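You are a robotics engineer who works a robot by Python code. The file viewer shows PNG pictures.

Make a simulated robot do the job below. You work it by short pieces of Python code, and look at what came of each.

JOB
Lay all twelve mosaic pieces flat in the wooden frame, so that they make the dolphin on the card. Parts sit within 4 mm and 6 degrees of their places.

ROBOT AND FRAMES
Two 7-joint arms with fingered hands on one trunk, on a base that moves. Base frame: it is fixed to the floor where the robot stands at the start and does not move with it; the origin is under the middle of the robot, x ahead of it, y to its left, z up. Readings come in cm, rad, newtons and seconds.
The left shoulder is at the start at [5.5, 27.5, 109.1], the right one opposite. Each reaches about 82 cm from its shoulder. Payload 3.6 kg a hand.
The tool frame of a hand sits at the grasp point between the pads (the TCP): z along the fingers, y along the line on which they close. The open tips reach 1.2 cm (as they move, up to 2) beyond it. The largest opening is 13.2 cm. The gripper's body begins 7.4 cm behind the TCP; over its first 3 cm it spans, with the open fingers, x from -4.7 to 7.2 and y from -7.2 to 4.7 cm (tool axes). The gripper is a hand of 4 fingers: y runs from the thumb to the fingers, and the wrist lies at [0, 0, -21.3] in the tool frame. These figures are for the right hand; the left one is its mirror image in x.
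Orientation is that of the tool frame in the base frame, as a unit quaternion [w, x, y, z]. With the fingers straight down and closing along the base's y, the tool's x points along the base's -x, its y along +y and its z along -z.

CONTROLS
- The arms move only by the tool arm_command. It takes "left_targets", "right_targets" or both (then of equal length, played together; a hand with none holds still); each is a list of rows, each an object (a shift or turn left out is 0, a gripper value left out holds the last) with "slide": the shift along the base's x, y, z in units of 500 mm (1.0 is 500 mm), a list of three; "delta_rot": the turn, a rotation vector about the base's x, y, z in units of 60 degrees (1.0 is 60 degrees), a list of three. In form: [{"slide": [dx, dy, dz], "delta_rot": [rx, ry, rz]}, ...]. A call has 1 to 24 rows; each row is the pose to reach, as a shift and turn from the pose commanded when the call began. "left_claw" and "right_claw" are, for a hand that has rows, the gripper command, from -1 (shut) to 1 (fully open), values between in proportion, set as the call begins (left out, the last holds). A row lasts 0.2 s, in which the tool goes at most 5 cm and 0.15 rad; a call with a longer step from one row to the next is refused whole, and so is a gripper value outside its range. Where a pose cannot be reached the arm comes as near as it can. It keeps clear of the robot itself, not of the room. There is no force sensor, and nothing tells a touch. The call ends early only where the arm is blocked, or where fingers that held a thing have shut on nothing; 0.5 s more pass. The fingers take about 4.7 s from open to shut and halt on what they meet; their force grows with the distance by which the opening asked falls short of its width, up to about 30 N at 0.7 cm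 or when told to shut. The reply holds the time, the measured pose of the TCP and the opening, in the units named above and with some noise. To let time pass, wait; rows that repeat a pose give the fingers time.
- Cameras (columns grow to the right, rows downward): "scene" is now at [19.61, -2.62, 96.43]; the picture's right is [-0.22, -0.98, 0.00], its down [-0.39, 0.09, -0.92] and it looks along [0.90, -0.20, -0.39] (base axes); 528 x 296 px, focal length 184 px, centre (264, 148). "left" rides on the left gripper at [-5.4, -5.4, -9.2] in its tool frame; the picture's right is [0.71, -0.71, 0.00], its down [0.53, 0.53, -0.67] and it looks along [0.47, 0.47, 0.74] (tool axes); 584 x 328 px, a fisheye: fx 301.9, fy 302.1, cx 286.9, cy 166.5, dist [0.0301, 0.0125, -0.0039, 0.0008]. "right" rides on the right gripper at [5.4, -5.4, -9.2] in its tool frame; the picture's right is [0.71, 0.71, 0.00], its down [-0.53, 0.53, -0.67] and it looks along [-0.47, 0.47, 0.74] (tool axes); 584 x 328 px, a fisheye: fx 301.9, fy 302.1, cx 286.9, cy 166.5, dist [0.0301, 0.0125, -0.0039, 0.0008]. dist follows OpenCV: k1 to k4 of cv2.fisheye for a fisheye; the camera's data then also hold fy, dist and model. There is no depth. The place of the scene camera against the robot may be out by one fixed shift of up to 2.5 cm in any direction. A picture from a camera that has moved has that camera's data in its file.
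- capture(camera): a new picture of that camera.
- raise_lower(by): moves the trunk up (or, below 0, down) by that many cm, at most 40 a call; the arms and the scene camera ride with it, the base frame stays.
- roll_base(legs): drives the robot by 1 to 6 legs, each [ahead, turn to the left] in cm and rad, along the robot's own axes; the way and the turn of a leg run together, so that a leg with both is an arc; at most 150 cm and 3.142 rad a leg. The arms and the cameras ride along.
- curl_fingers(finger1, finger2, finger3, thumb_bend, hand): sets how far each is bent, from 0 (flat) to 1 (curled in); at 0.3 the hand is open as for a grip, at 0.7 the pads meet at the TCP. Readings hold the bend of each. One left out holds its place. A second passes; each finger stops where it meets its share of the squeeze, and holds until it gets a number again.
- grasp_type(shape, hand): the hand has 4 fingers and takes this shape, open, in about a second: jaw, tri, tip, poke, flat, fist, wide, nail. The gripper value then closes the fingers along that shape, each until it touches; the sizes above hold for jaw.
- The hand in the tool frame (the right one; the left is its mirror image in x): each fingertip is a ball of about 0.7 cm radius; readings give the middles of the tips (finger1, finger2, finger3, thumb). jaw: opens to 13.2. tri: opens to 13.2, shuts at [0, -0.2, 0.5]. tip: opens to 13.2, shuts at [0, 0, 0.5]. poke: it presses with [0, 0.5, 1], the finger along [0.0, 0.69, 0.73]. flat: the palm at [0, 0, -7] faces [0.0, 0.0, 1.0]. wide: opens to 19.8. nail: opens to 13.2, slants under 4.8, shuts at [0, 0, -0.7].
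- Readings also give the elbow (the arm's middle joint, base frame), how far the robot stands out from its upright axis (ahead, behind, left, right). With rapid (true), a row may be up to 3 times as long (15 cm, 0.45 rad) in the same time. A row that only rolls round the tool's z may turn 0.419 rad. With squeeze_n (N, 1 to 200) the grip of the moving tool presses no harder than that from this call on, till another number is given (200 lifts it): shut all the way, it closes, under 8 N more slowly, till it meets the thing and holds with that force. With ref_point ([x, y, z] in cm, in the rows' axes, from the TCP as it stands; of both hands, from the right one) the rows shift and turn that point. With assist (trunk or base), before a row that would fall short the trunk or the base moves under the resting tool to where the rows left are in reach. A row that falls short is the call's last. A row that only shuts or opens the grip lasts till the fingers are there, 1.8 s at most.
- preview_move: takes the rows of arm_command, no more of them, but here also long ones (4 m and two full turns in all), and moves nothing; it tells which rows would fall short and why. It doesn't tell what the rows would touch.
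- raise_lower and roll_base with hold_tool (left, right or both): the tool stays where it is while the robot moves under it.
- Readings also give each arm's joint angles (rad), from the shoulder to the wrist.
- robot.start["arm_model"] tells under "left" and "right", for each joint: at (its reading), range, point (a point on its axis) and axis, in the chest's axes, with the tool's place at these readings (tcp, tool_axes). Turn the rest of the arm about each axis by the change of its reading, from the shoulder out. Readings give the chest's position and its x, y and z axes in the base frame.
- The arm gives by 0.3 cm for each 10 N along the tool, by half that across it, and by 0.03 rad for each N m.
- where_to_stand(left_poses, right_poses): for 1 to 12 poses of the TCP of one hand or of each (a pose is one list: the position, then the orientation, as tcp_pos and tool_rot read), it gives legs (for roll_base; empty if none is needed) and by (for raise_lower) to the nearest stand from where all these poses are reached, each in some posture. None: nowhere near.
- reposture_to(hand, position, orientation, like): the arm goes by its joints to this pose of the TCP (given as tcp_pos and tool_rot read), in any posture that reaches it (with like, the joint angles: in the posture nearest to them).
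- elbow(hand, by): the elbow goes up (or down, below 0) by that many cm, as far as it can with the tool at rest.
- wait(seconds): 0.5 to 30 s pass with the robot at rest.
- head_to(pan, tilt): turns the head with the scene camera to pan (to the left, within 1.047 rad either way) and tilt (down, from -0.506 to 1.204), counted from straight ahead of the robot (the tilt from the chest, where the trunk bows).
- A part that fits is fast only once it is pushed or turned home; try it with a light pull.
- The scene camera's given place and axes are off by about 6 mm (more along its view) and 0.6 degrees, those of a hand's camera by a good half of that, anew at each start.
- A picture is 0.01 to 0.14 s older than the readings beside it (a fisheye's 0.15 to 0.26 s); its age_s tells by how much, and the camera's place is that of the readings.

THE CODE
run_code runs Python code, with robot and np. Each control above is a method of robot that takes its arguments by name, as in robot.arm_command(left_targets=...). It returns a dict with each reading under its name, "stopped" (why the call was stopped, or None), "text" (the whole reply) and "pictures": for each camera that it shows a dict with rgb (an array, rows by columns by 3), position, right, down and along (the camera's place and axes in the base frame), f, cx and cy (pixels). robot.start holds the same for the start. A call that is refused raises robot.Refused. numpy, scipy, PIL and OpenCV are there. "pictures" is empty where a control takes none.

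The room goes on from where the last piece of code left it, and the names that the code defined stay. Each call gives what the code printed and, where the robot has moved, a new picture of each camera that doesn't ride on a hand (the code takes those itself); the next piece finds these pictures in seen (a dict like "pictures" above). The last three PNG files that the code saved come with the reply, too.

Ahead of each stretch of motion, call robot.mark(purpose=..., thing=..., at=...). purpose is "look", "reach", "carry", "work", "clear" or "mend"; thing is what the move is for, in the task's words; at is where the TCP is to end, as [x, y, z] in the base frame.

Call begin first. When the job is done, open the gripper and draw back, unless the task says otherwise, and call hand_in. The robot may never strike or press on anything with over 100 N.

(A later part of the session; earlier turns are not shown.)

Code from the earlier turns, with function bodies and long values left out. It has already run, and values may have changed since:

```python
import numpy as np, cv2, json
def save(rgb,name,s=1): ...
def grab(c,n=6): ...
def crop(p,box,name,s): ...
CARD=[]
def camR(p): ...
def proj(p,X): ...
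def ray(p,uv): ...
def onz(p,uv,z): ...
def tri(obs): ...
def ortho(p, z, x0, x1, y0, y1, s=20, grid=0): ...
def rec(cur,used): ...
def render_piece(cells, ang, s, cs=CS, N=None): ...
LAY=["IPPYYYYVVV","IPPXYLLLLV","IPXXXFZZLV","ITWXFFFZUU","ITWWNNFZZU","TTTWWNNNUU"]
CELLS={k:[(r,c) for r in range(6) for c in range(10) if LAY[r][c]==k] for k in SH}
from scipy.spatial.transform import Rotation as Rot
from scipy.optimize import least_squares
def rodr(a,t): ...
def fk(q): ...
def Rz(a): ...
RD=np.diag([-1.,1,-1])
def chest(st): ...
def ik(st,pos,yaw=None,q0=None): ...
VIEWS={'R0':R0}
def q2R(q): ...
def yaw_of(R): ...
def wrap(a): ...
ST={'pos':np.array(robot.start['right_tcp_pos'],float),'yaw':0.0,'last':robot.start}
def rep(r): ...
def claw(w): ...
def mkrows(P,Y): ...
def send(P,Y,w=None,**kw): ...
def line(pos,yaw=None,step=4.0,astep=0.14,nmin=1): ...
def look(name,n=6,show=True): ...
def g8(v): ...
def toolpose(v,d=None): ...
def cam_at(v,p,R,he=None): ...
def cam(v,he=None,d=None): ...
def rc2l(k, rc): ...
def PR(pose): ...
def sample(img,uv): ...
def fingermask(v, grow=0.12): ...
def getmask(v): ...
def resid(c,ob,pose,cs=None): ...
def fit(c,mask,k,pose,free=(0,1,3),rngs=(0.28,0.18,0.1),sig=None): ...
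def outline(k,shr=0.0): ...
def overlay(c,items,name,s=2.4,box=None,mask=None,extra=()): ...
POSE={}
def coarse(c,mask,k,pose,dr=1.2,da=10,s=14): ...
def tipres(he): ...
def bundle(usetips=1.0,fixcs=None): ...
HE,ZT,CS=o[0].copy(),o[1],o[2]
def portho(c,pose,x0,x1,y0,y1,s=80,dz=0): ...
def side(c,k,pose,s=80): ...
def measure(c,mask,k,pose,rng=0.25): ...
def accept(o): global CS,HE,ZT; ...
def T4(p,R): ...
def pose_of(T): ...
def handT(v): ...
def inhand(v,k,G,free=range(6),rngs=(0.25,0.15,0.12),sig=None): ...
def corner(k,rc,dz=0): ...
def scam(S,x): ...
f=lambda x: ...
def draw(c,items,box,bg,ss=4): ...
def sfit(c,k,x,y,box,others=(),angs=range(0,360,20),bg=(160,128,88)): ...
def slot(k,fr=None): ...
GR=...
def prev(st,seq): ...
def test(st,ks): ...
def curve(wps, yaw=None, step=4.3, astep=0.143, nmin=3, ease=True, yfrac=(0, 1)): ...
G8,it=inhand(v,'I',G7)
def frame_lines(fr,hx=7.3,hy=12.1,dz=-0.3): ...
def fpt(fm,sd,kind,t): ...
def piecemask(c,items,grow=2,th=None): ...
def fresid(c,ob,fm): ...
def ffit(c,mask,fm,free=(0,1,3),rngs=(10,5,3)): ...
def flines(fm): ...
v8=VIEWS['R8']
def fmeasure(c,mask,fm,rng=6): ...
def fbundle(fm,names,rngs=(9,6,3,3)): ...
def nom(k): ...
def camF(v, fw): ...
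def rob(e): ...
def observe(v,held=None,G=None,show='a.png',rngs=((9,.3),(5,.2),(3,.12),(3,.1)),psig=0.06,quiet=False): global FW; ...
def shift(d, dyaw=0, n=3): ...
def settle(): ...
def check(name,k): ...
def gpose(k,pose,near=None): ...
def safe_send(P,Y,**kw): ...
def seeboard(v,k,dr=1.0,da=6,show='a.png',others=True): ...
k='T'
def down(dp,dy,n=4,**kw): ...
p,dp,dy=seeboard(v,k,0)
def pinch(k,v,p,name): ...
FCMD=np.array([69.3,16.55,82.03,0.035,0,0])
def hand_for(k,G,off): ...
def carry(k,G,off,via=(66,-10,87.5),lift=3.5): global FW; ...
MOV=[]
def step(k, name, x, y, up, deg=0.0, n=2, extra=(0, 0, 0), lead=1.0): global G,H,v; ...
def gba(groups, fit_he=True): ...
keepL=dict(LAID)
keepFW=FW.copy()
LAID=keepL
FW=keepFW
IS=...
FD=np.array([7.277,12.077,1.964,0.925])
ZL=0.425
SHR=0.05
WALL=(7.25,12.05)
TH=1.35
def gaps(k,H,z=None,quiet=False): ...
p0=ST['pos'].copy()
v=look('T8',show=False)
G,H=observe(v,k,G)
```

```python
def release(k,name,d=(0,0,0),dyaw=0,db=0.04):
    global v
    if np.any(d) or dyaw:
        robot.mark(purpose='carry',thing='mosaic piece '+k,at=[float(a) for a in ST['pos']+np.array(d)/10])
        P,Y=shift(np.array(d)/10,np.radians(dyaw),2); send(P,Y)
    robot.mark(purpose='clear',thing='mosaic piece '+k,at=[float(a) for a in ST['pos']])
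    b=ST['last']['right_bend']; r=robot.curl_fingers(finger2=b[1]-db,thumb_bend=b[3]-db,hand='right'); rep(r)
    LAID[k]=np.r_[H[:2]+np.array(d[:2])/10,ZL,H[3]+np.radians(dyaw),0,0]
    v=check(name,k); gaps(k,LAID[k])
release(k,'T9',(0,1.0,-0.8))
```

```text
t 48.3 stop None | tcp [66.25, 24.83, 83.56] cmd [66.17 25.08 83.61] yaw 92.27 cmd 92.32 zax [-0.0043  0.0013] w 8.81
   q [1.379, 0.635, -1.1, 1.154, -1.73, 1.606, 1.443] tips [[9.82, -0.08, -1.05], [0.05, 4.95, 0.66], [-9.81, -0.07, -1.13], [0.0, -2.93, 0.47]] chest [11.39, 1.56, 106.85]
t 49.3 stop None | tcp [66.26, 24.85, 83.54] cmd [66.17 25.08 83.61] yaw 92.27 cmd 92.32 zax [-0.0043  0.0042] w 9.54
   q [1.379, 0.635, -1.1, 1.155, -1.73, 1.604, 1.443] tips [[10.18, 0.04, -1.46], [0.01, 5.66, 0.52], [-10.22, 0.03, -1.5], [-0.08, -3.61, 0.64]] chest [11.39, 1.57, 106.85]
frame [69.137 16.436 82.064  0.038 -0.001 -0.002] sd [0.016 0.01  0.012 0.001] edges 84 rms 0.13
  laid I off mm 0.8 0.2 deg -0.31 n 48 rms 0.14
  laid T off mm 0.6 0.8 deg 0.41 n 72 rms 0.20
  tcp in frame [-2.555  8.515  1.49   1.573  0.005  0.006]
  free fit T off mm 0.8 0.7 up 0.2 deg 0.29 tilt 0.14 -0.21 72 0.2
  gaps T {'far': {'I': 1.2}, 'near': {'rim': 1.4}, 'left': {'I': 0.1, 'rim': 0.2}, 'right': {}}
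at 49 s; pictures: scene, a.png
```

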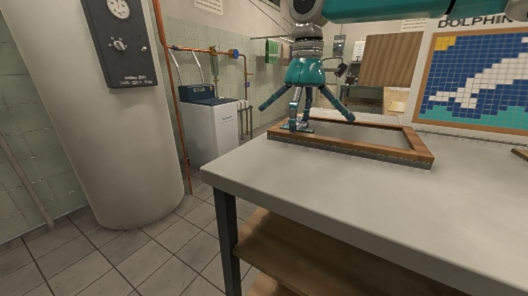

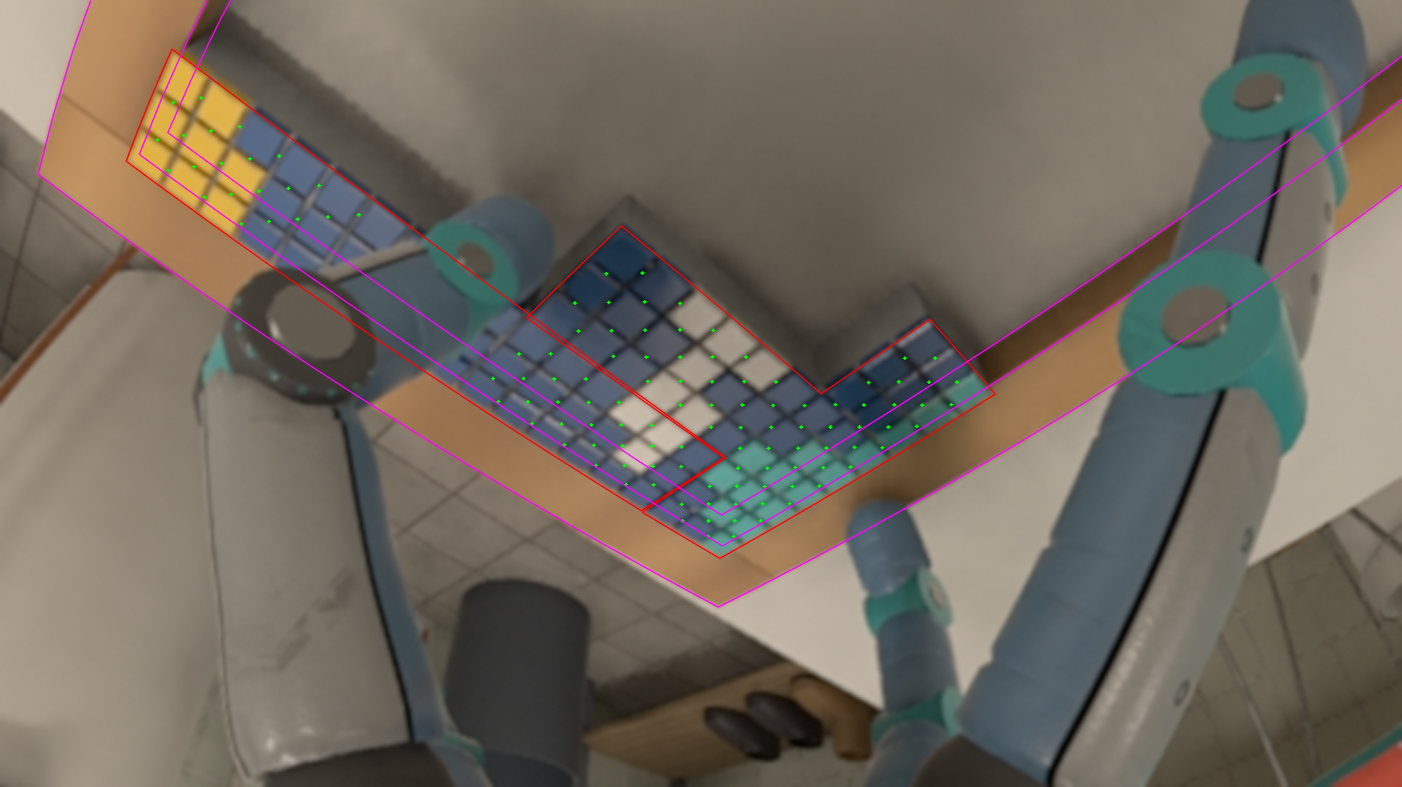

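```python
vv=VIEWS['T4']; c=cam(vv); mk=getmask(vv)
p,e=coarse(c,mk,'W',POSE['W'],1.6,12); p2,ob,sd=fit(c,mk,'W',p); print(np.round(p,2),np.round(p2,2),len(ob),sd); POSE['W']=p2
def reach(k,name,via=(66,-8,89),hov=3.0,ymax=None):
    global v,p,dp,dy
    g,y=gpose(k,POSE[k])
    robot.mark(purpose='reach',thing='mosaic piece '+k,at=[float(a) for a in g])
    y=ST['yaw']+np.clip(y-ST['yaw'],-3.38,3.38)
    P,Y=curve([ST['pos']+[-0.2,-0.4,5],via,g+[0,0,hov+2],g+[0,0,hov]],y,astep=0.149); print(len(P))
    r=safe_send(P,Y,w=GR[k][2]*CS+0.95); settle()
    v=look(name,show=False); p,dp,dy=seeboard(v,k)
k='W'; reach(k,'W1')
```

```text
[ 68.07 -37.98  82.01   1.67   0.     0.  ] [ 68.16 -37.91  82.01   1.69   0.     0.  ] 20 0.355751716943562
19
t 53.5 stop None | tcp [68.8, -38.84, 85.38] cmd [ 68.53 -38.59  85.48] yaw -173.23 cmd 186.72 zax [-0.008  -0.0005] w 5.7
   q [0.834, 2.288, -1.564, 1.78, -0.993, 0.923, -1.485] tips [[9.6, 0.05, -0.91], [-0.08, 3.43, 0.55], [-9.6, -0.01, -0.92], [0.05, -3.51, 0.5]] chest [11.48, 1.67, 106.77]
t 54.0 stop None | tcp [68.79, -38.81, 85.39] cmd [ 68.53 -38.59  85.48] yaw -173.23 cmd 186.72 zax [-0.0079 -0.0025] w 5.7
   q [0.834, 2.288, -1.564, 1.782, -0.995, 0.923, -1.484] tips [[9.6, 0.05, -0.91], [-0.08, 3.43, 0.55], [-9.6, -0.01, -0.92], [0.05, -3.51, 0.5]] chest [11.47, 1.67, 106.77]
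board W was [ 68.16 -37.91  82.01   1.69] now [ 68.285 -36.727  82.162   1.658] 45 0.1
  to go [-0.16  1.39 -2.76] -1.77
at 54 s; pictures: scene, a.png
```

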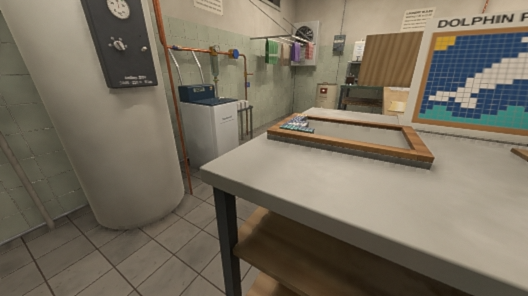

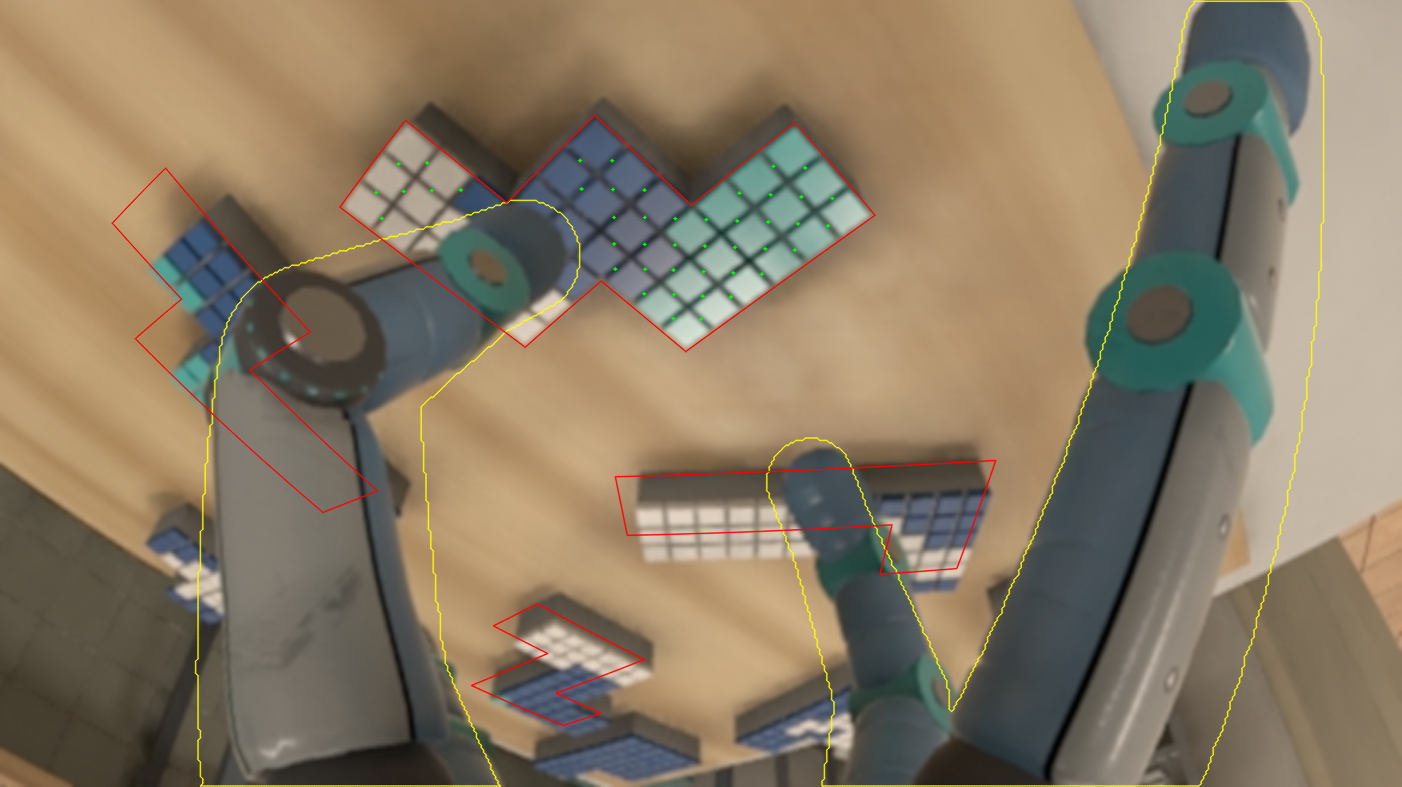

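```python
def down(dp,dy,**kw):
    uz=[0.15,0.4,0.72,0.92,1.0]; ul=[0.55,1,1,1,1]
    return send([ST['pos']+np.array([dp[0]*b,dp[1]*b,dp[2]*a]) for a,b in zip(uz,ul)],[ST['yaw']+dy*b for b in ul],**kw)
def pinch(k,v,p,name):
    b={1:0.635,2:0.563,3:0.49}[GR[k][2]]
    G0=np.linalg.inv(handT(v))@T4(*PR(p))
    r=robot.curl_fingers(finger1=0.0,finger3=0.0,finger2=b+0.05,thumb_bend=b,hand='right'); rep(r)
    t=r['right_fingertips']; ex=t[1][1]-t[3][1]-GR[k][2]*CS+2*SHR; print('tip gap minus width %.2f'%ex,r['right_bend'])
    gl=G0@np.r_[rc2l(k,GR[k][0])*CS,1]; G0[1,3]+=(t[1][1]+t[3][1])/2+0.08-gl[1]
    v=look(name,show=False); G,it=inhand(v,k,G0,rngs=(0.3,0.2,0.12,0.1)); overlay(cam(v),[it],'b.png',2.4); return G,ex
def take(k):
    global v,p,dp,dy,G,ex
    POSE[k]=p; down(dp+[0,0,-0.05],dy); settle()
    v=look(k+'2',show=False); p,dp,dy=seeboard(v,k,0,others=False); POSE[k]=p
    dl=Rz(-ST['yaw'])@dp; print('  left over, hand axes',np.round(dl,2))
    if abs(dl[0])>0.22 or abs(dl[1])>0.35 or not -0.12<dp[2]<0.2: print('NOT PINCHED'); return False
    G,ex=pinch(k,v,p,k+'3'); return True
take(k)
```

```text
t 55.3 stop None | tcp [68.48, -37.19, 82.68] cmd [ 68.38 -37.2   82.67] yaw -175.07 cmd 184.95 zax [-0.008  -0.0003] w 5.7
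   q [0.796, 2.241, -1.569, 1.826, -1.037, 0.84, -1.379] tips [[9.6, 0.05, -0.91], [-0.08, 3.43, 0.55], [-9.6, -0.01, -0.92], [0.05, -3.51, 0.5]] chest [11.47, 1.67, 106.77]
t 55.8 stop None | tcp [68.47, -37.21, 82.69] cmd [ 68.38 -37.2   82.67] yaw -175.07 cmd 184.95 zax [-0.008  -0.0003] w 5.7
   q [0.796, 2.241, -1.569, 1.827, -1.037, 0.84, -1.379] tips [[9.6, 0.05, -0.91], [-0.08, 3.43, 0.55], [-9.6, -0.01, -0.92], [0.05, -3.51, 0.5]] chest [11.47, 1.67, 106.77]
board W was [ 68.29 -36.73  82.16   1.66] now [ 68.359 -36.654  82.15    1.657] 58 0.16
  to go [ 0.24 -0.14 -0.07] 0.03
  left over, hand axes [-0.23  0.16 -0.07]
NOT PINCHED
at 56 s; pictures: scene, a.png
```

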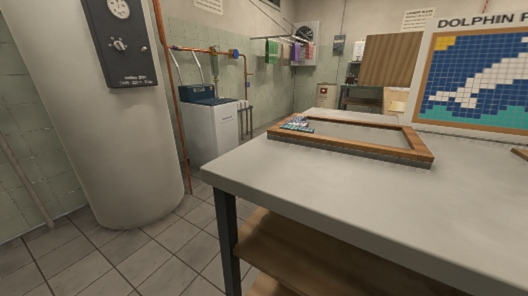

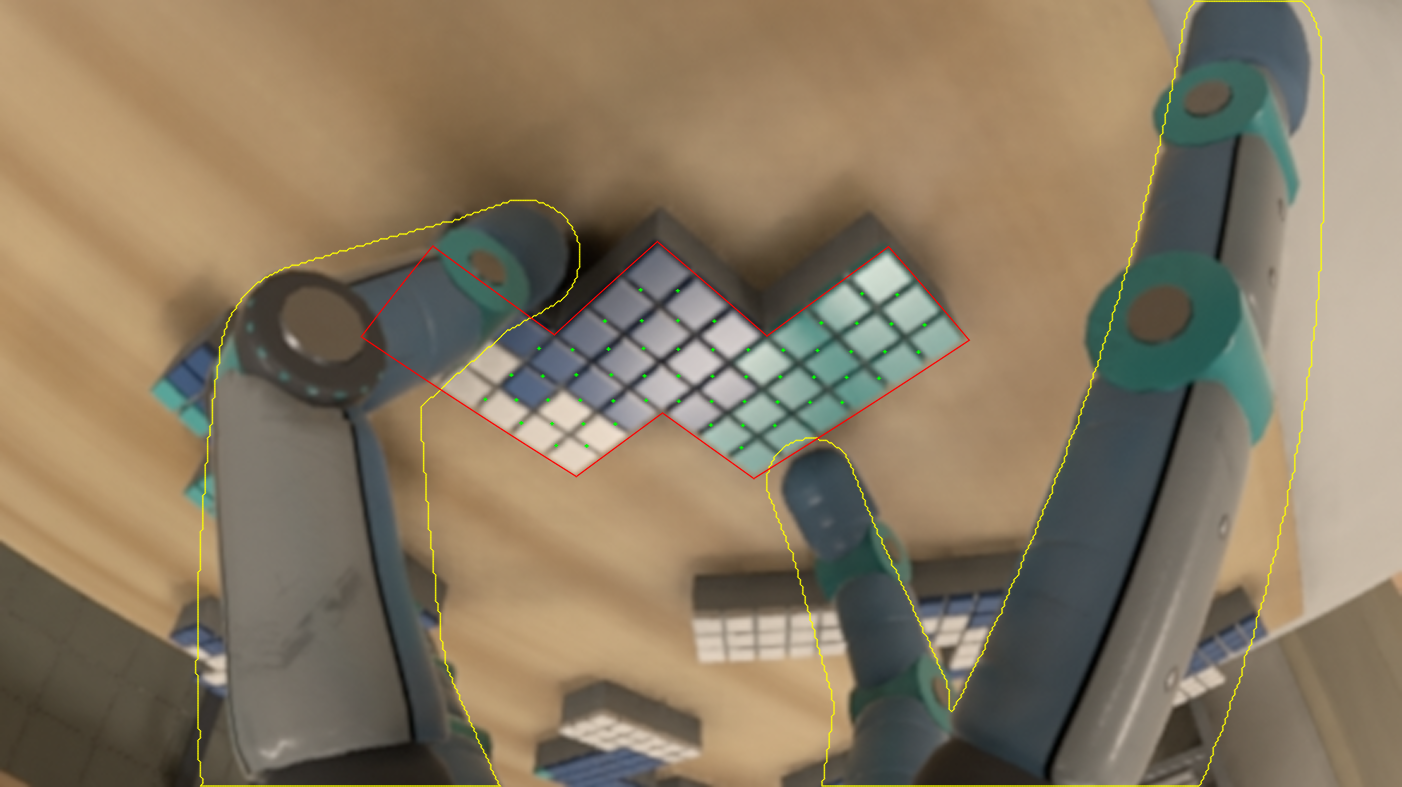

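```python
r=send([ST['pos']+[0.18,-0.1,-0.05]],[ST['yaw']])
p2=p.copy(); p2[:3]-=[0.15,-0.08,-0.04]
G,ex=pinch(k,v,p2,'W3')
```

```text
t 56.5 stop None | tcp [68.54, -37.46, 82.6] cmd [ 68.56 -37.3   82.62] yaw -175.07 cmd 184.95 zax [-0.008  -0.0003] w 5.7
   q [0.798, 2.236, -1.569, 1.813, -1.031, 0.845, -1.389] tips [[9.6, 0.05, -0.91], [-0.08, 3.43, 0.55], [-9.6, -0.01, -0.92], [0.05, -3.51, 0.5]] chest [11.47, 1.67, 106.77]
t 57.7 stop None | tcp [68.54, -37.49, 82.6] cmd [ 68.56 -37.3   82.62] yaw -175.07 cmd 184.95 zax [-0.008  -0.0003] w 8.96
   q [0.798, 2.236, -1.569, 1.813, -1.031, 0.845, -1.389] tips [[9.87, -0.06, -1.08], [-0.02, 2.73, 0.69], [-9.81, 0.02, -1.08], [-0.06, -3.08, 0.57]] chest [11.47, 1.67, 106.77]
tip gap minus width 1.11 [0.0, 0.58, 0.0, 0.56]
held W [ 68.166 -36.781  82.012   1.652   0.004   0.002] in hand [ 0.307 -0.738 -0.59  -1.575 -0.004  0.006] 51 0.17
at 58 s; pictures: scene, b.png
```

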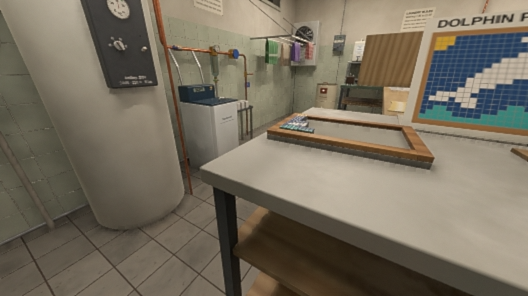

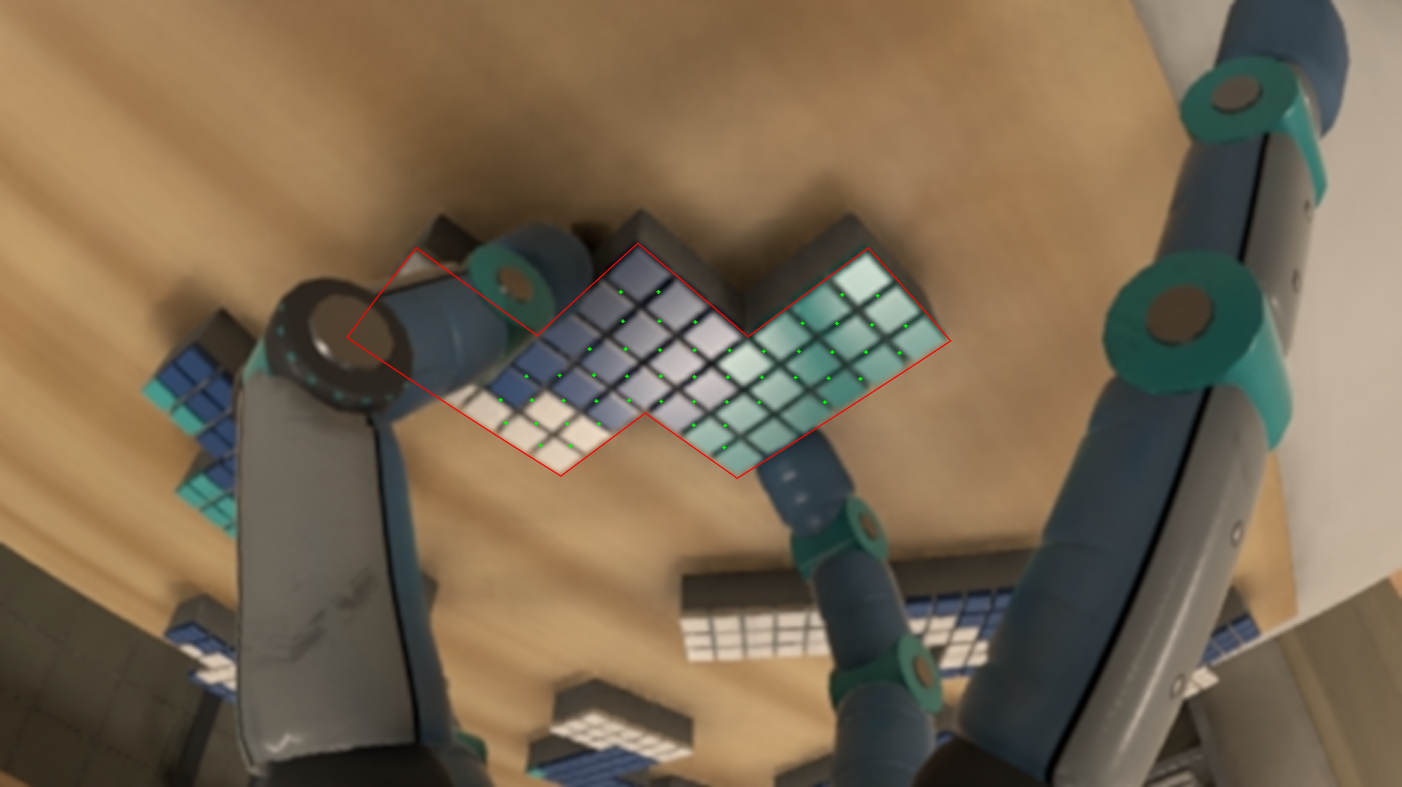

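```python
settle(); print(ST['last']['right_bend'])
v=look('W4',show=False); G,it=inhand(v,k,G)
save(np.hstack([np.clip(VIEWS[n]['rgb'][80:230,180:380]*1.4,0,255) for n in('W4','T4')]),'a.png',3.6)
```

```text
t 58.2 stop None | tcp [68.54, -37.47, 82.58] cmd [ 68.56 -37.3   82.62] yaw -175.07 cmd 184.95 zax [-0.008  -0.0003] w 9.22
   q [0.798, 2.236, -1.569, 1.813, -1.031, 0.845, -1.388] tips [[10.06, 0.04, -1.38], [-0.02, 2.73, 0.69], [-10.09, 0.01, -1.4], [0.04, -3.06, 0.54]] chest [11.48, 1.67, 106.77]
[0.0, 0.57, 0.0, 0.55]
held W [ 68.157 -36.682  82.045   1.652   0.018   0.004] in hand [ 0.309 -0.817 -0.538 -1.575 -0.018  0.006] 50 0.16
at 58 s; pictures: scene, a.png
```

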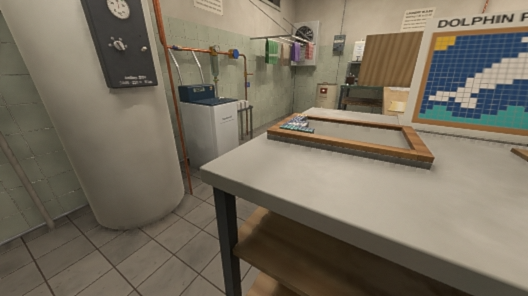

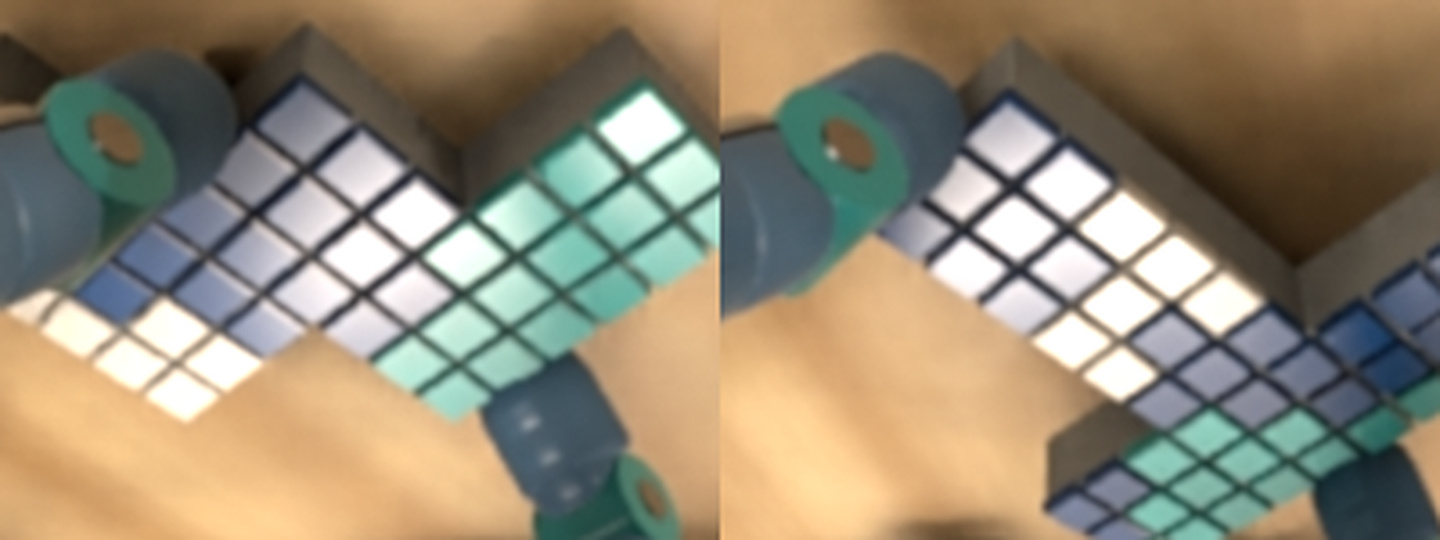

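```python
r=robot.curl_fingers(finger2=0.67,thumb_bend=0.59,hand='right'); rep(r); print(r['right_bend'])
v=look('W5',show=False); G,it=inhand(v,k,G,rngs=(0.3,0.2,0.12,0.1)); overlay(cam(v),[it],'b.png',2.4);
```

```text
t 59.2 stop None | tcp [68.54, -37.4, 82.78] cmd [ 68.56 -37.3   82.62] yaw -175.07 cmd 184.95 zax [-0.0059 -0.0023] w 9.07
   q [0.799, 2.238, -1.567, 1.813, -1.033, 0.846, -1.386] tips [[10.06, 0.04, -1.38], [0.04, 3.28, 0.91], [-10.09, 0.01, -1.4], [-0.01, -2.35, 0.53]] chest [11.45, 1.69, 106.77]
[0.0, 0.53, 0.0, 0.6]
held W [ 68.183 -37.024  82.054   1.651  -0.001   0.004] in hand [ 0.319 -0.407 -0.728 -1.577 -0.001  0.002] 43 0.15
at 59 s; pictures: scene, b.png
```

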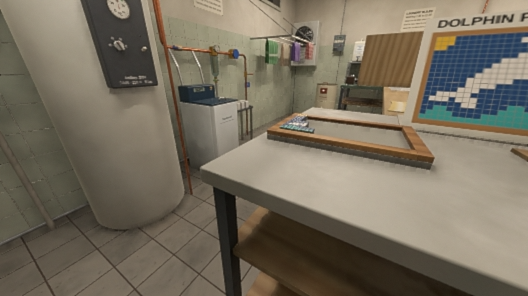

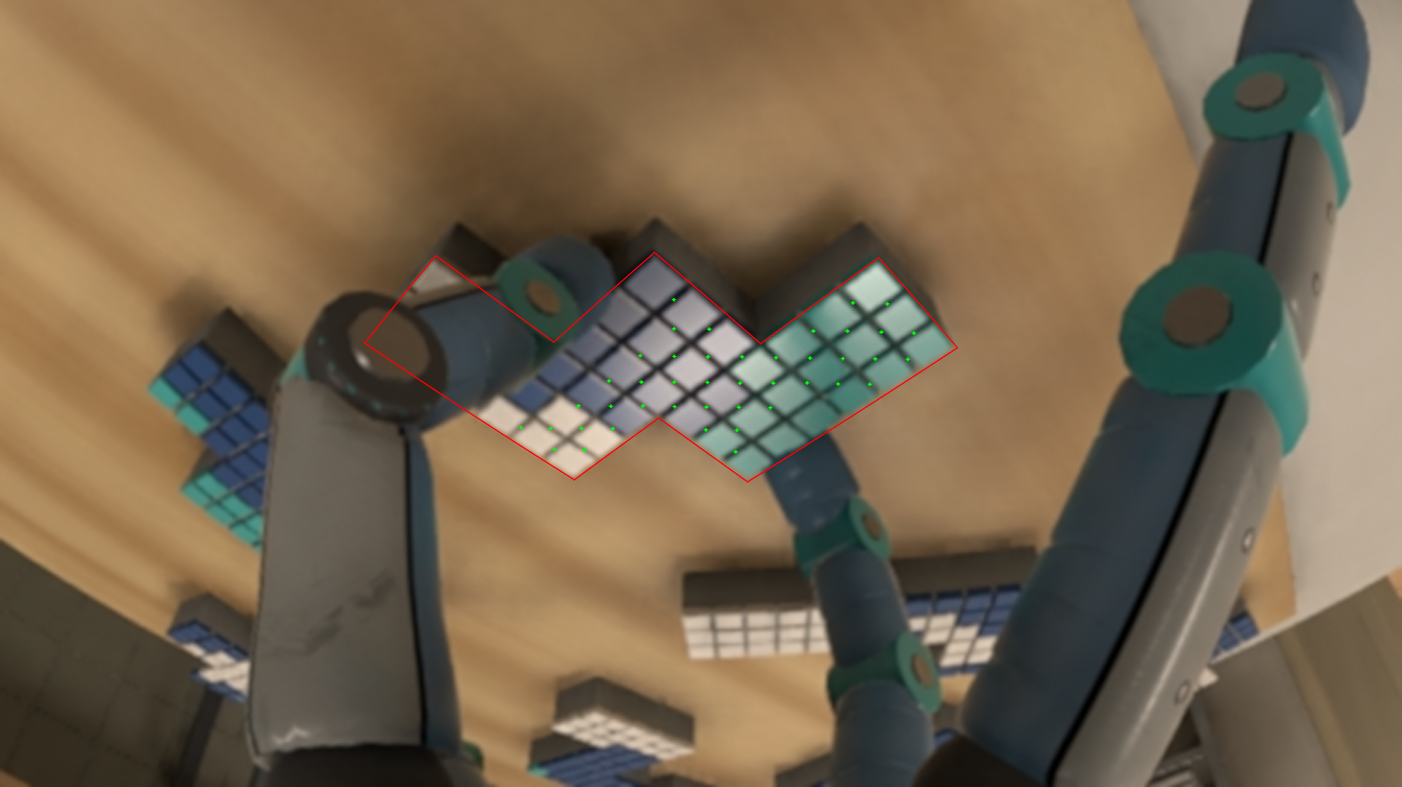

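```python
gt,yt=hand_for(k,G,[0,0,0.6])
robot.mark(purpose='carry',thing='mosaic piece W',at=[float(a) for a in gt])
p0=ST['pos'].copy(); r=send([p0+[0,0,.4],p0+[0,0,.9],p0+[0,0,1.3]],[ST['yaw']]*3); settle()
v=look('W6',show=False); G,it=inhand(v,k,G); overlay(cam(v),[it],'a.png',2.4);
```

```text
t 60.4 stop None | tcp [68.63, -37.43, 83.85] cmd [ 68.56 -37.3   83.92] yaw -175.07 cmd 184.95 zax [-0.006  -0.0003] w 9.05
   q [0.803, 2.262, -1.548, 1.819, -1.023, 0.876, -1.393] tips [[10.06, 0.04, -1.38], [-0.01, 3.4, 0.94], [-10.09, 0.01, -1.4], [-0.02, -2.23, 0.46]] chest [11.48, 1.67, 106.77]
t 60.9 stop None | tcp [68.63, -37.42, 83.84] cmd [ 68.56 -37.3   83.92] yaw -175.07 cmd 184.95 zax [-0.008  -0.0003] w 9.05
   q [0.803, 2.262, -1.548, 1.819, -1.023, 0.876, -1.393] tips [[10.06, 0.04, -1.38], [-0.01, 3.4, 0.94], [-10.09, 0.01, -1.4], [-0.02, -2.23, 0.46]] chest [11.48, 1.67, 106.77]
held W [ 68.252 -36.679  83.319   1.655   0.097  -0.01 ] in hand [ 0.309 -0.77  -0.524 -1.573 -0.095  0.026] 39 0.16
at 61 s; pictures: scene, a.png
```

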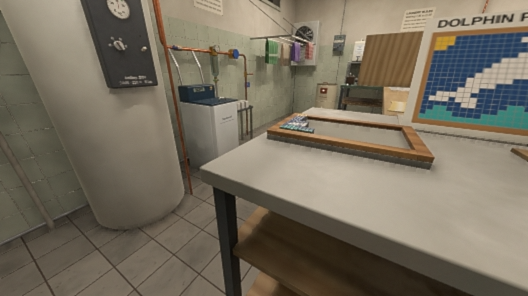

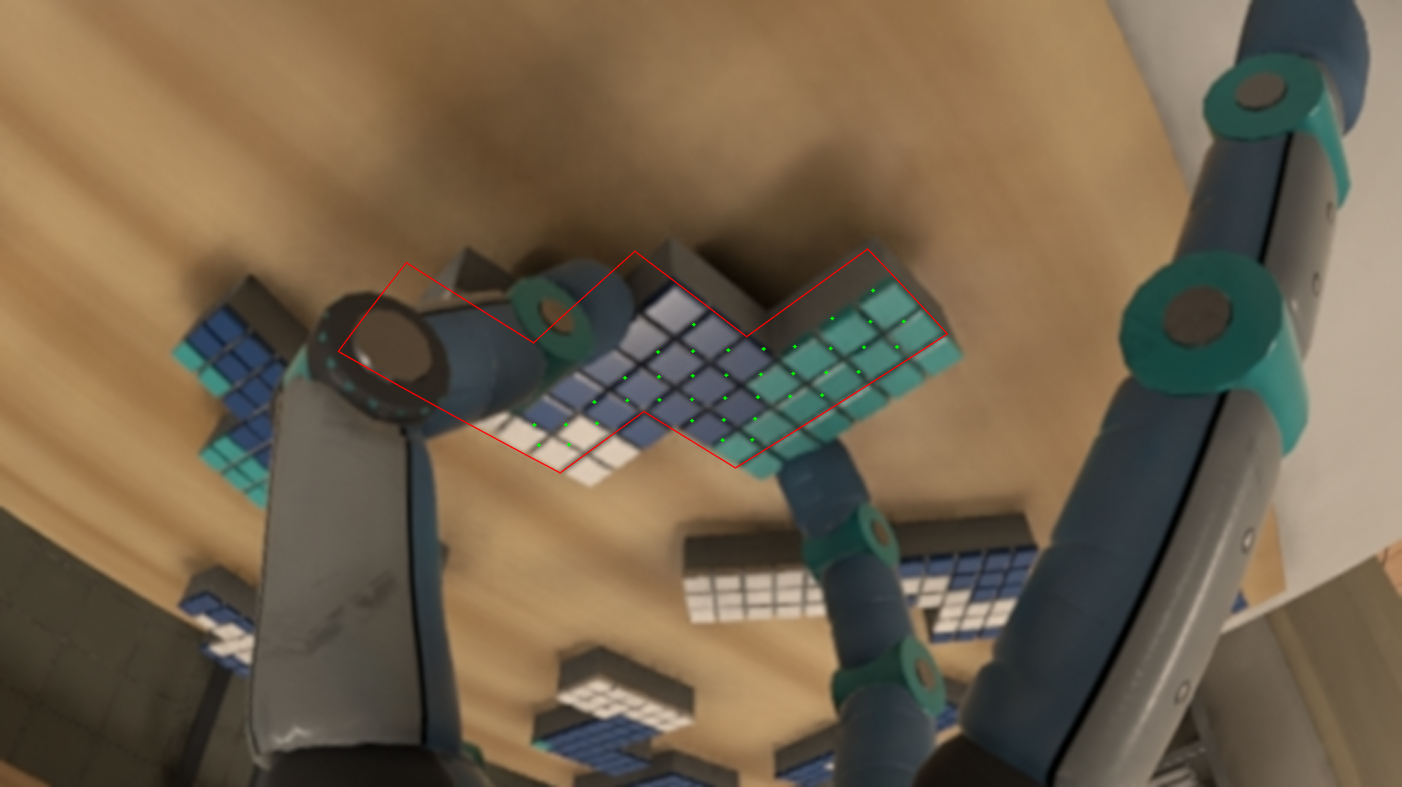

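```python
def colour_score(c,mask,k,pose):
    p,R=PR(pose); tl=np.array([(r*3+i,cc*3+j) for r,cc in CELLS[k] for i in range(3) for j in range(3)])
    uv=proj(c,(rc2l(k,(tl+.5)/3)*CS)@R.T+p); u=np.round(uv).astype(int); ok=(u.min(1)>=0)&(u[:,0]<584)&(u[:,1]<328); ok[ok]&=~mask[u[ok,1],u[ok,0]]
    col=sample(c['rgb'],uv)/[1,.92,.84]; bad=0
    for (i,j),q in zip(tl[ok],col[ok]):
        cl='Y' if q[0]-q[2]>60 and q[1]-q[2]>45 else 'G' if q[1]-q[0]>14 and q[1]-q[0]>0.72*(q[2]-q[0]) else '.' if q[2]-q[0]>14 else 'W' if q.min()>115 and q[0]-q[2]<25 else '?'
        bad+=cl!=CARD[i][j]
    return bad,int(ok.sum())
def inhand(v,k,G,free=range(6),rngs=(0.25,0.15,0.12),sig=None):
    c=cam(v); mk=getmask(v); p,ob,sd=fit(c,mk,k,pose_of(handT(v)@G),free=free,rngs=rngs,sig=sig)
    sc=colour_score(c,mk,k,p)
    if sc[0]>1:
        alt=[(colour_score(c,mk,k,q)[0],i,q) for i,q in enumerate(p+np.r_[PR(p)[1]@[a,b,0],0,0,0] for a in(-.8,0,.8) for b in(-.8,0,.8))]
        b_=min(alt,key=lambda t:t[0])
        if b_[0]<sc[0]-1: p,ob,sd=fit(c,mk,k,b_[2],free=free,rngs=rngs,sig=sig); sc=colour_score(c,mk,k,p); print('  (fit moved by a tile)')
    G2=np.linalg.inv(handT(v))@T4(*PR(p)); print('held',k,'in hand',np.round(pose_of(G2),3),len(ob),round(sd,2),'wrong colours',sc); return G2,(k,p,ob)
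G,it=inhand(v,k,G); overlay(cam(v),[it],'a.png',2.4)
ST['tilt']=np.zeros(2)   # lean of the hand, about its own x and y
def HR(y,t): return Rz(y)@Rot.from_rotvec([t[0],t[1],0]).as_matrix()
def mkrows(P,Y,tilt=None):
    t1=ST['tilt'] if tilt is None else np.array(tilt); R0_=HR(ST['yaw'],ST['tilt']); n=len(P)
    return [{'slide':[float(a) for a in (p-ST['pos'])/50],'delta_rot':[float(a) for a in Rot.from_matrix(HR(y,ST['tilt']+(t1-ST['tilt'])*(i+1)/n)@R0_.T).as_rotvec()/np.radians(60)]} for i,(p,y) in enumerate(zip(P,Y))]
def send(P,Y,w=None,tilt=None,**kw):
    if w is not None: kw['right_claw']=claw(w)
    r=robot.arm_command(right_targets=mkrows(P,Y,tilt),**kw)
    ST['pos']=np.array(P[-1],float); ST['yaw']=float(Y[-1])
    if tilt is not None: ST['tilt']=np.array(tilt,float)
    rep(r)
    if r['stopped']: raise RuntimeError(r['text'])
    return r
def safe_send(P,Y,**kw):
    t=robot.preview_move(right_targets=mkrows(P,Y,kw.get('tilt')))['text']
    if 'every row is in reach' not in t: raise RuntimeError(t)
    return send(P,Y,**kw)
def hand_for(k,G,off):
    t=-pose_of(G)[4:]; G1=T4(np.zeros(3),HR(0,t))@G
    h=pose_of(T4(*PR(FCMD))@T4(*PR(nom(k)+np.r_[off,0,0,0]))@np.linalg.inv(G1))
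    a=np.radians(GR[k][1]); return h[:3],a+wrap(h[3]-a),t
def carry(k,G,off,via=(66,-10,87.5),lift=3.5):
    global FW
    g,y,t=hand_for(k,G,off); p0=ST['pos']
    robot.mark(purpose='carry',thing='mosaic piece '+k,at=[float(a) for a in g-[0,0,off[2]-0.9]])
    P,Y=curve([p0+[0,0,lift],via,g+[0,-2.5,2.2],g],y,astep=0.147); print(len(P),np.round(np.array(P[:4])-p0,2).tolist())
    r=safe_send(P,Y,tilt=t); settle(); FW=np.array([69.2,16.45,82.0,0.038,0,0]); return r
FCMD=np.array([69.05,16.68,82.1,0.039,0,0])
print(hand_for(k,G,[0.2,-0.25,2.0]))
```

```text
(fit moved by a tile)
held W in hand [ 0.296  0.009 -0.571 -1.573 -0.1    0.028] 46 0.11 wrong colours (0, 34)
(array([65.10118414, 20.04691984, 85.08383483]), np.float64(1.611893549694099), array([ 0.0995159 , -0.02841558]))
at 61 s; pictures: a.png
```

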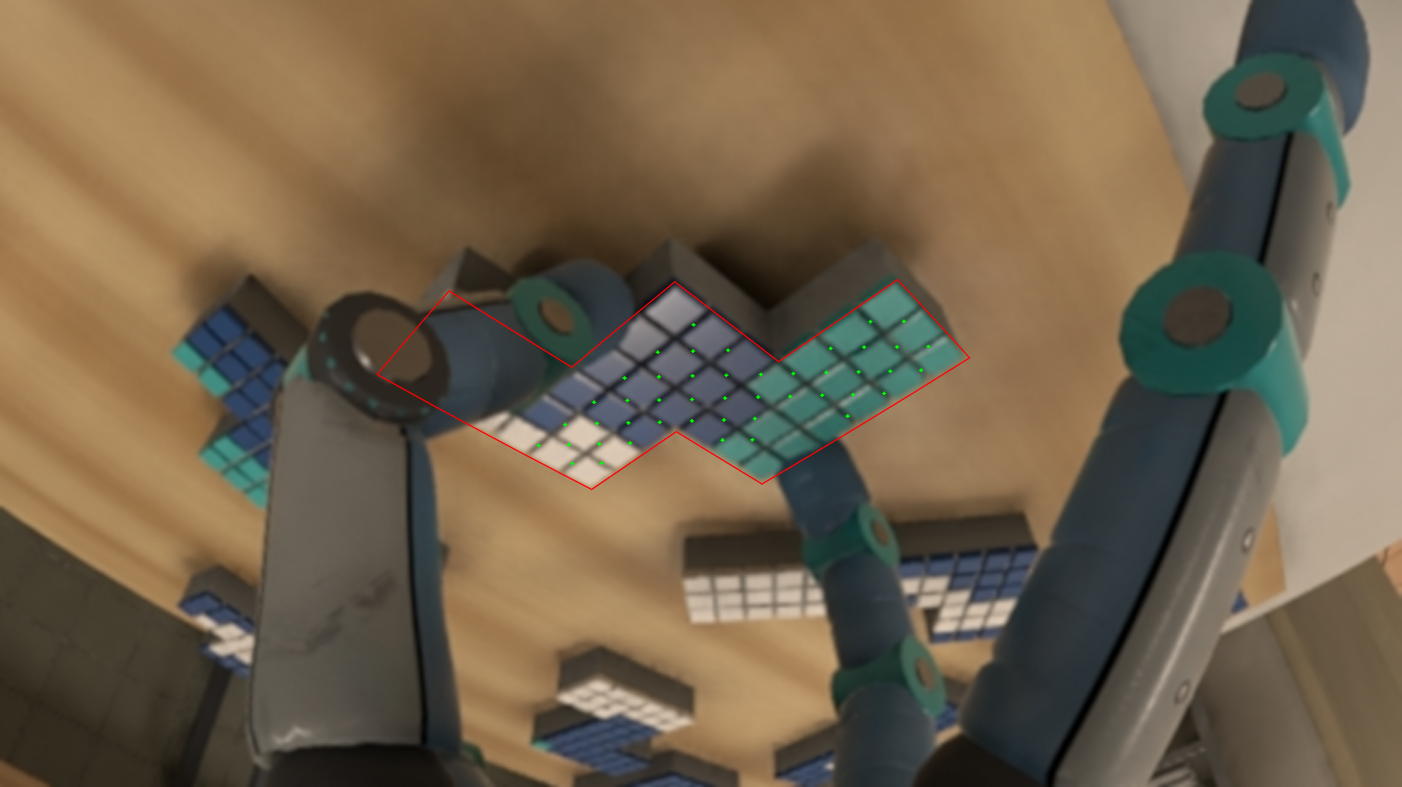

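```python
carry(k,G,[0.2,-0.2,2.1],via=(66,-16,87.5),lift=2.5)
v=look('W7',show=False); G,H=observe(v,k,G); gaps(k,H);
```

```text
17 [[-0.03, 0.26, 1.17], [-0.33, 2.75, 2.1], [-0.82, 6.81, 2.75], [-1.31, 10.91, 3.05]]
t 65.1 stop None | tcp [65.08, 19.97, 85.11] cmd [65.1  20.1  85.18] yaw 92.37 cmd 92.35 zax [-0.0995  0.0291] w 9.05
   q [1.312, 0.813, -1.047, 1.388, -1.609, 1.62, 1.494] tips [[10.06, 0.04, -1.38], [-0.01, 3.4, 0.94], [-10.09, 0.01, -1.4], [-0.07, -2.22, 0.45]] chest [11.51, 1.7, 106.77]
t 65.6 stop None | tcp [65.08, 19.96, 85.12] cmd [65.1  20.1  85.18] yaw 92.37 cmd 92.35 zax [-0.0995  0.0291] w 9.05
   q [1.312, 0.813, -1.047, 1.389, -1.609, 1.62, 1.494] tips [[10.06, 0.04, -1.38], [-0.01, 3.4, 0.94], [-10.09, 0.01, -1.4], [-0.07, -2.22, 0.45]] chest [11.51, 1.71, 106.77]
held W in hand [ 0.302  0.013 -0.568 -1.572 -0.105  0.03 ] 46 0.21 wrong colours (0, 34)
frame [69.166 16.473 82.101  0.036 -0.    -0.   ] sd [0.012 0.021 0.01  0.001] edges 112 rms 0.14
  laid I off mm 0.8 -0.1 deg 0.02 n 37 rms 0.10
  laid T off mm 0.6 0.3 deg 0.46 n 12 rms 0.14
  HELD W off mm 0.5 -1.3 up 20.4 deg 0.10 tilt 0.20 -0.39
  tcp in frame [-3.956  3.634  3.019  1.574  0.033  0.099]
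  gaps W {'far': {}, 'near': {'T': 0.7, 'rim': 1.6}, 'left': {'T': 2.3}, 'right': {}}
at 66 s; pictures: scene, a.png
```

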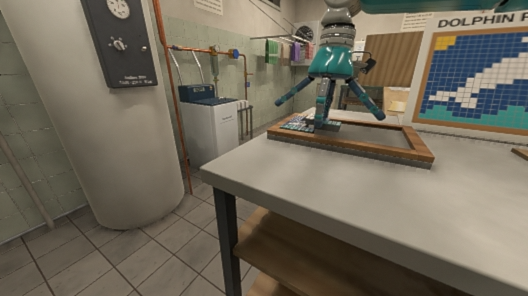

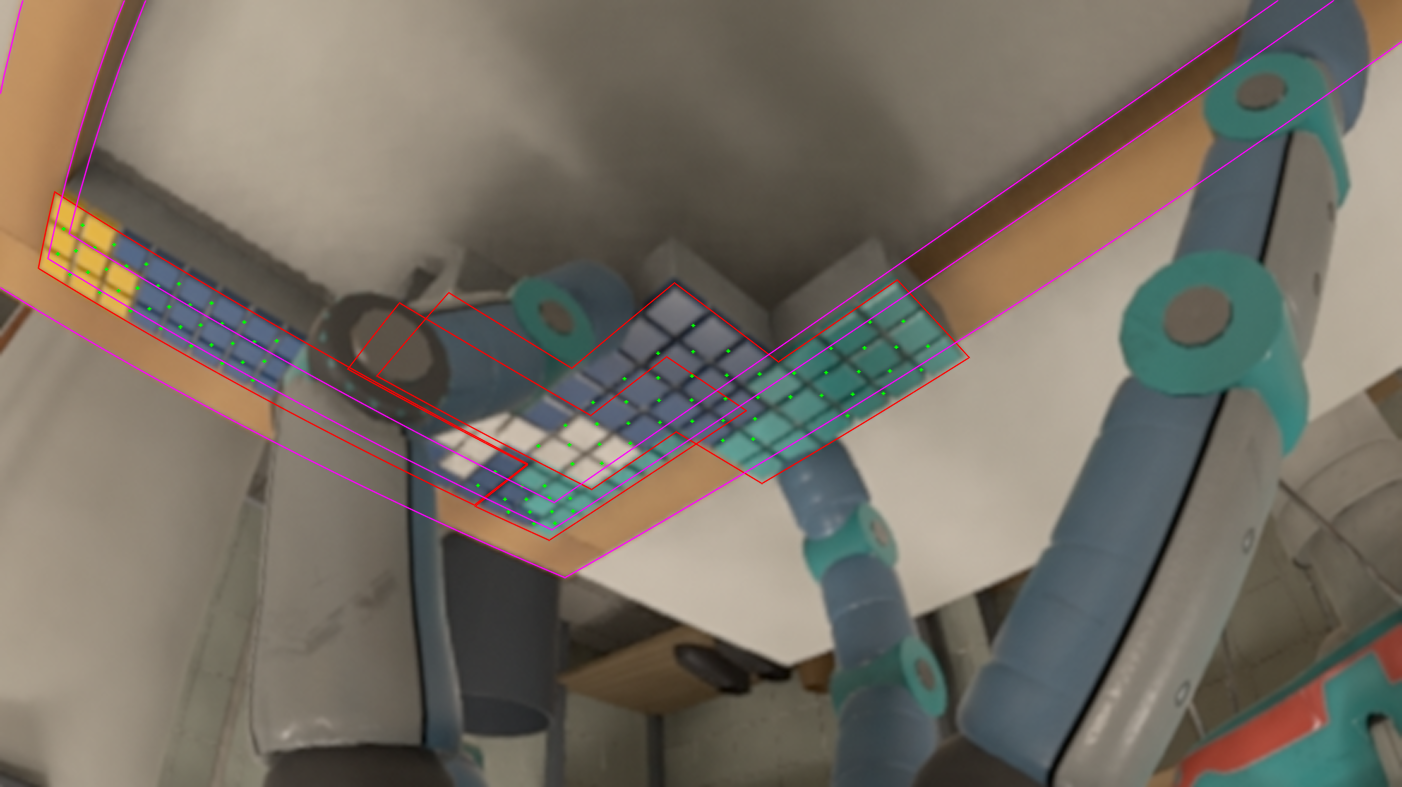

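```python
def path(k,name,aims,deg=0.0):
    # aims: one (x,y,up) in mm from the piece's place for each row
    global G,H,v
    e=H-nom(k); da=np.radians(deg)-e[3]; H0=H.copy(); q0=np.array(ST['last']['right_joint angles'])
    arm=H[:3]-v['tcpF'][:3]; fix=Rz(da)@arm-arm
    D=[np.array(a)/10-e[:3] for a in aims]
    send([ST['pos']+Rz(FW[3])@(d-fix) for d in D],[ST['yaw']+da]*len(D)); settle()
    v=look(name,show=False); G,H=observe(v,k,G); a=H-H0
    MOV.append((name,D[-1],da,a,q0,np.array(ST['last']['right_joint angles'])))
    print('asked mm',np.round(D[-1]*10,1),round(np.degrees(da),2),'got',np.round(a[:3]*10,1),round(np.degrees(a[3]),2)); gaps(k,H); tipz()
def tipz():
    T=T4(*PR(v['tcpF'])); print('  tips in frame',[np.round((T@np.r_[RD@t,1])[:3],2).tolist() for t in v['rd']['right_fingertips']])
path(k,'W8',[(2,-1.2,17),(2,-1.2,12),(1.8,-1,7.5),(0.5,0.3,5.8),(-1.5,2.0,5.5)])
```

```text
t 66.9 stop None | tcp [65.06, 20.38, 83.5] cmd [64.88 20.42 83.69] yaw 92.21 cmd 92.25 zax [-0.1009  0.0306] w 9.05
   q [1.295, 0.796, -1.059, 1.374, -1.627, 1.597, 1.487] tips [[10.06, 0.04, -1.38], [-0.01, 3.4, 0.94], [-10.09, 0.01, -1.4], [-0.07, -2.22, 0.45]] chest [11.51, 1.69, 106.77]
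t 67.4 stop None | tcp [65.05, 20.39, 83.53] cmd [64.88 20.42 83.69] yaw 92.21 cmd 92.25 zax [-0.1009  0.0306] w 9.05
   q [1.295, 0.796, -1.059, 1.374, -1.627, 1.597, 1.487] tips [[10.06, 0.04, -1.38], [-0.01, 3.4, 0.94], [-10.09, 0.01, -1.4], [-0.07, -2.22, 0.45]] chest [11.51, 1.69, 106.77]
held W in hand [ 0.27   0.004 -0.554 -1.569 -0.105  0.061] 46 0.16 wrong colours (0, 34)
frame [69.16  16.634 81.965  0.033  0.003  0.002] sd [0.011 0.02  0.009 0.001] edges 107 rms 0.14
  laid I off mm 0.7 0.1 deg -0.03 n 36 rms 0.10
  laid T off mm 0.4 0.2 deg 0.07 n 38 rms 0.17
  HELD W off mm 0.3 1.0 up 5.8 deg 0.42 tilt -1.67 -0.40
  tcp in frame [-3.987  3.894  1.548  1.575  0.031  0.098]
asked mm [ -2.    3.3 -14.9] -0.1 got [ -0.2   2.3 -14.6] 0.32
  gaps W {'far': {}, 'near': {'T': 0.8, 'rim': 1.4}, 'left': {'T': 0.4}, 'right': {}}
  tips in frame [[-3.87, -6.2, 2.61], [-7.46, 3.91, 0.95], [-3.88, 13.94, 3.26], [-1.82, 3.99, 0.88]]
at 67 s; pictures: scene, a.png
```

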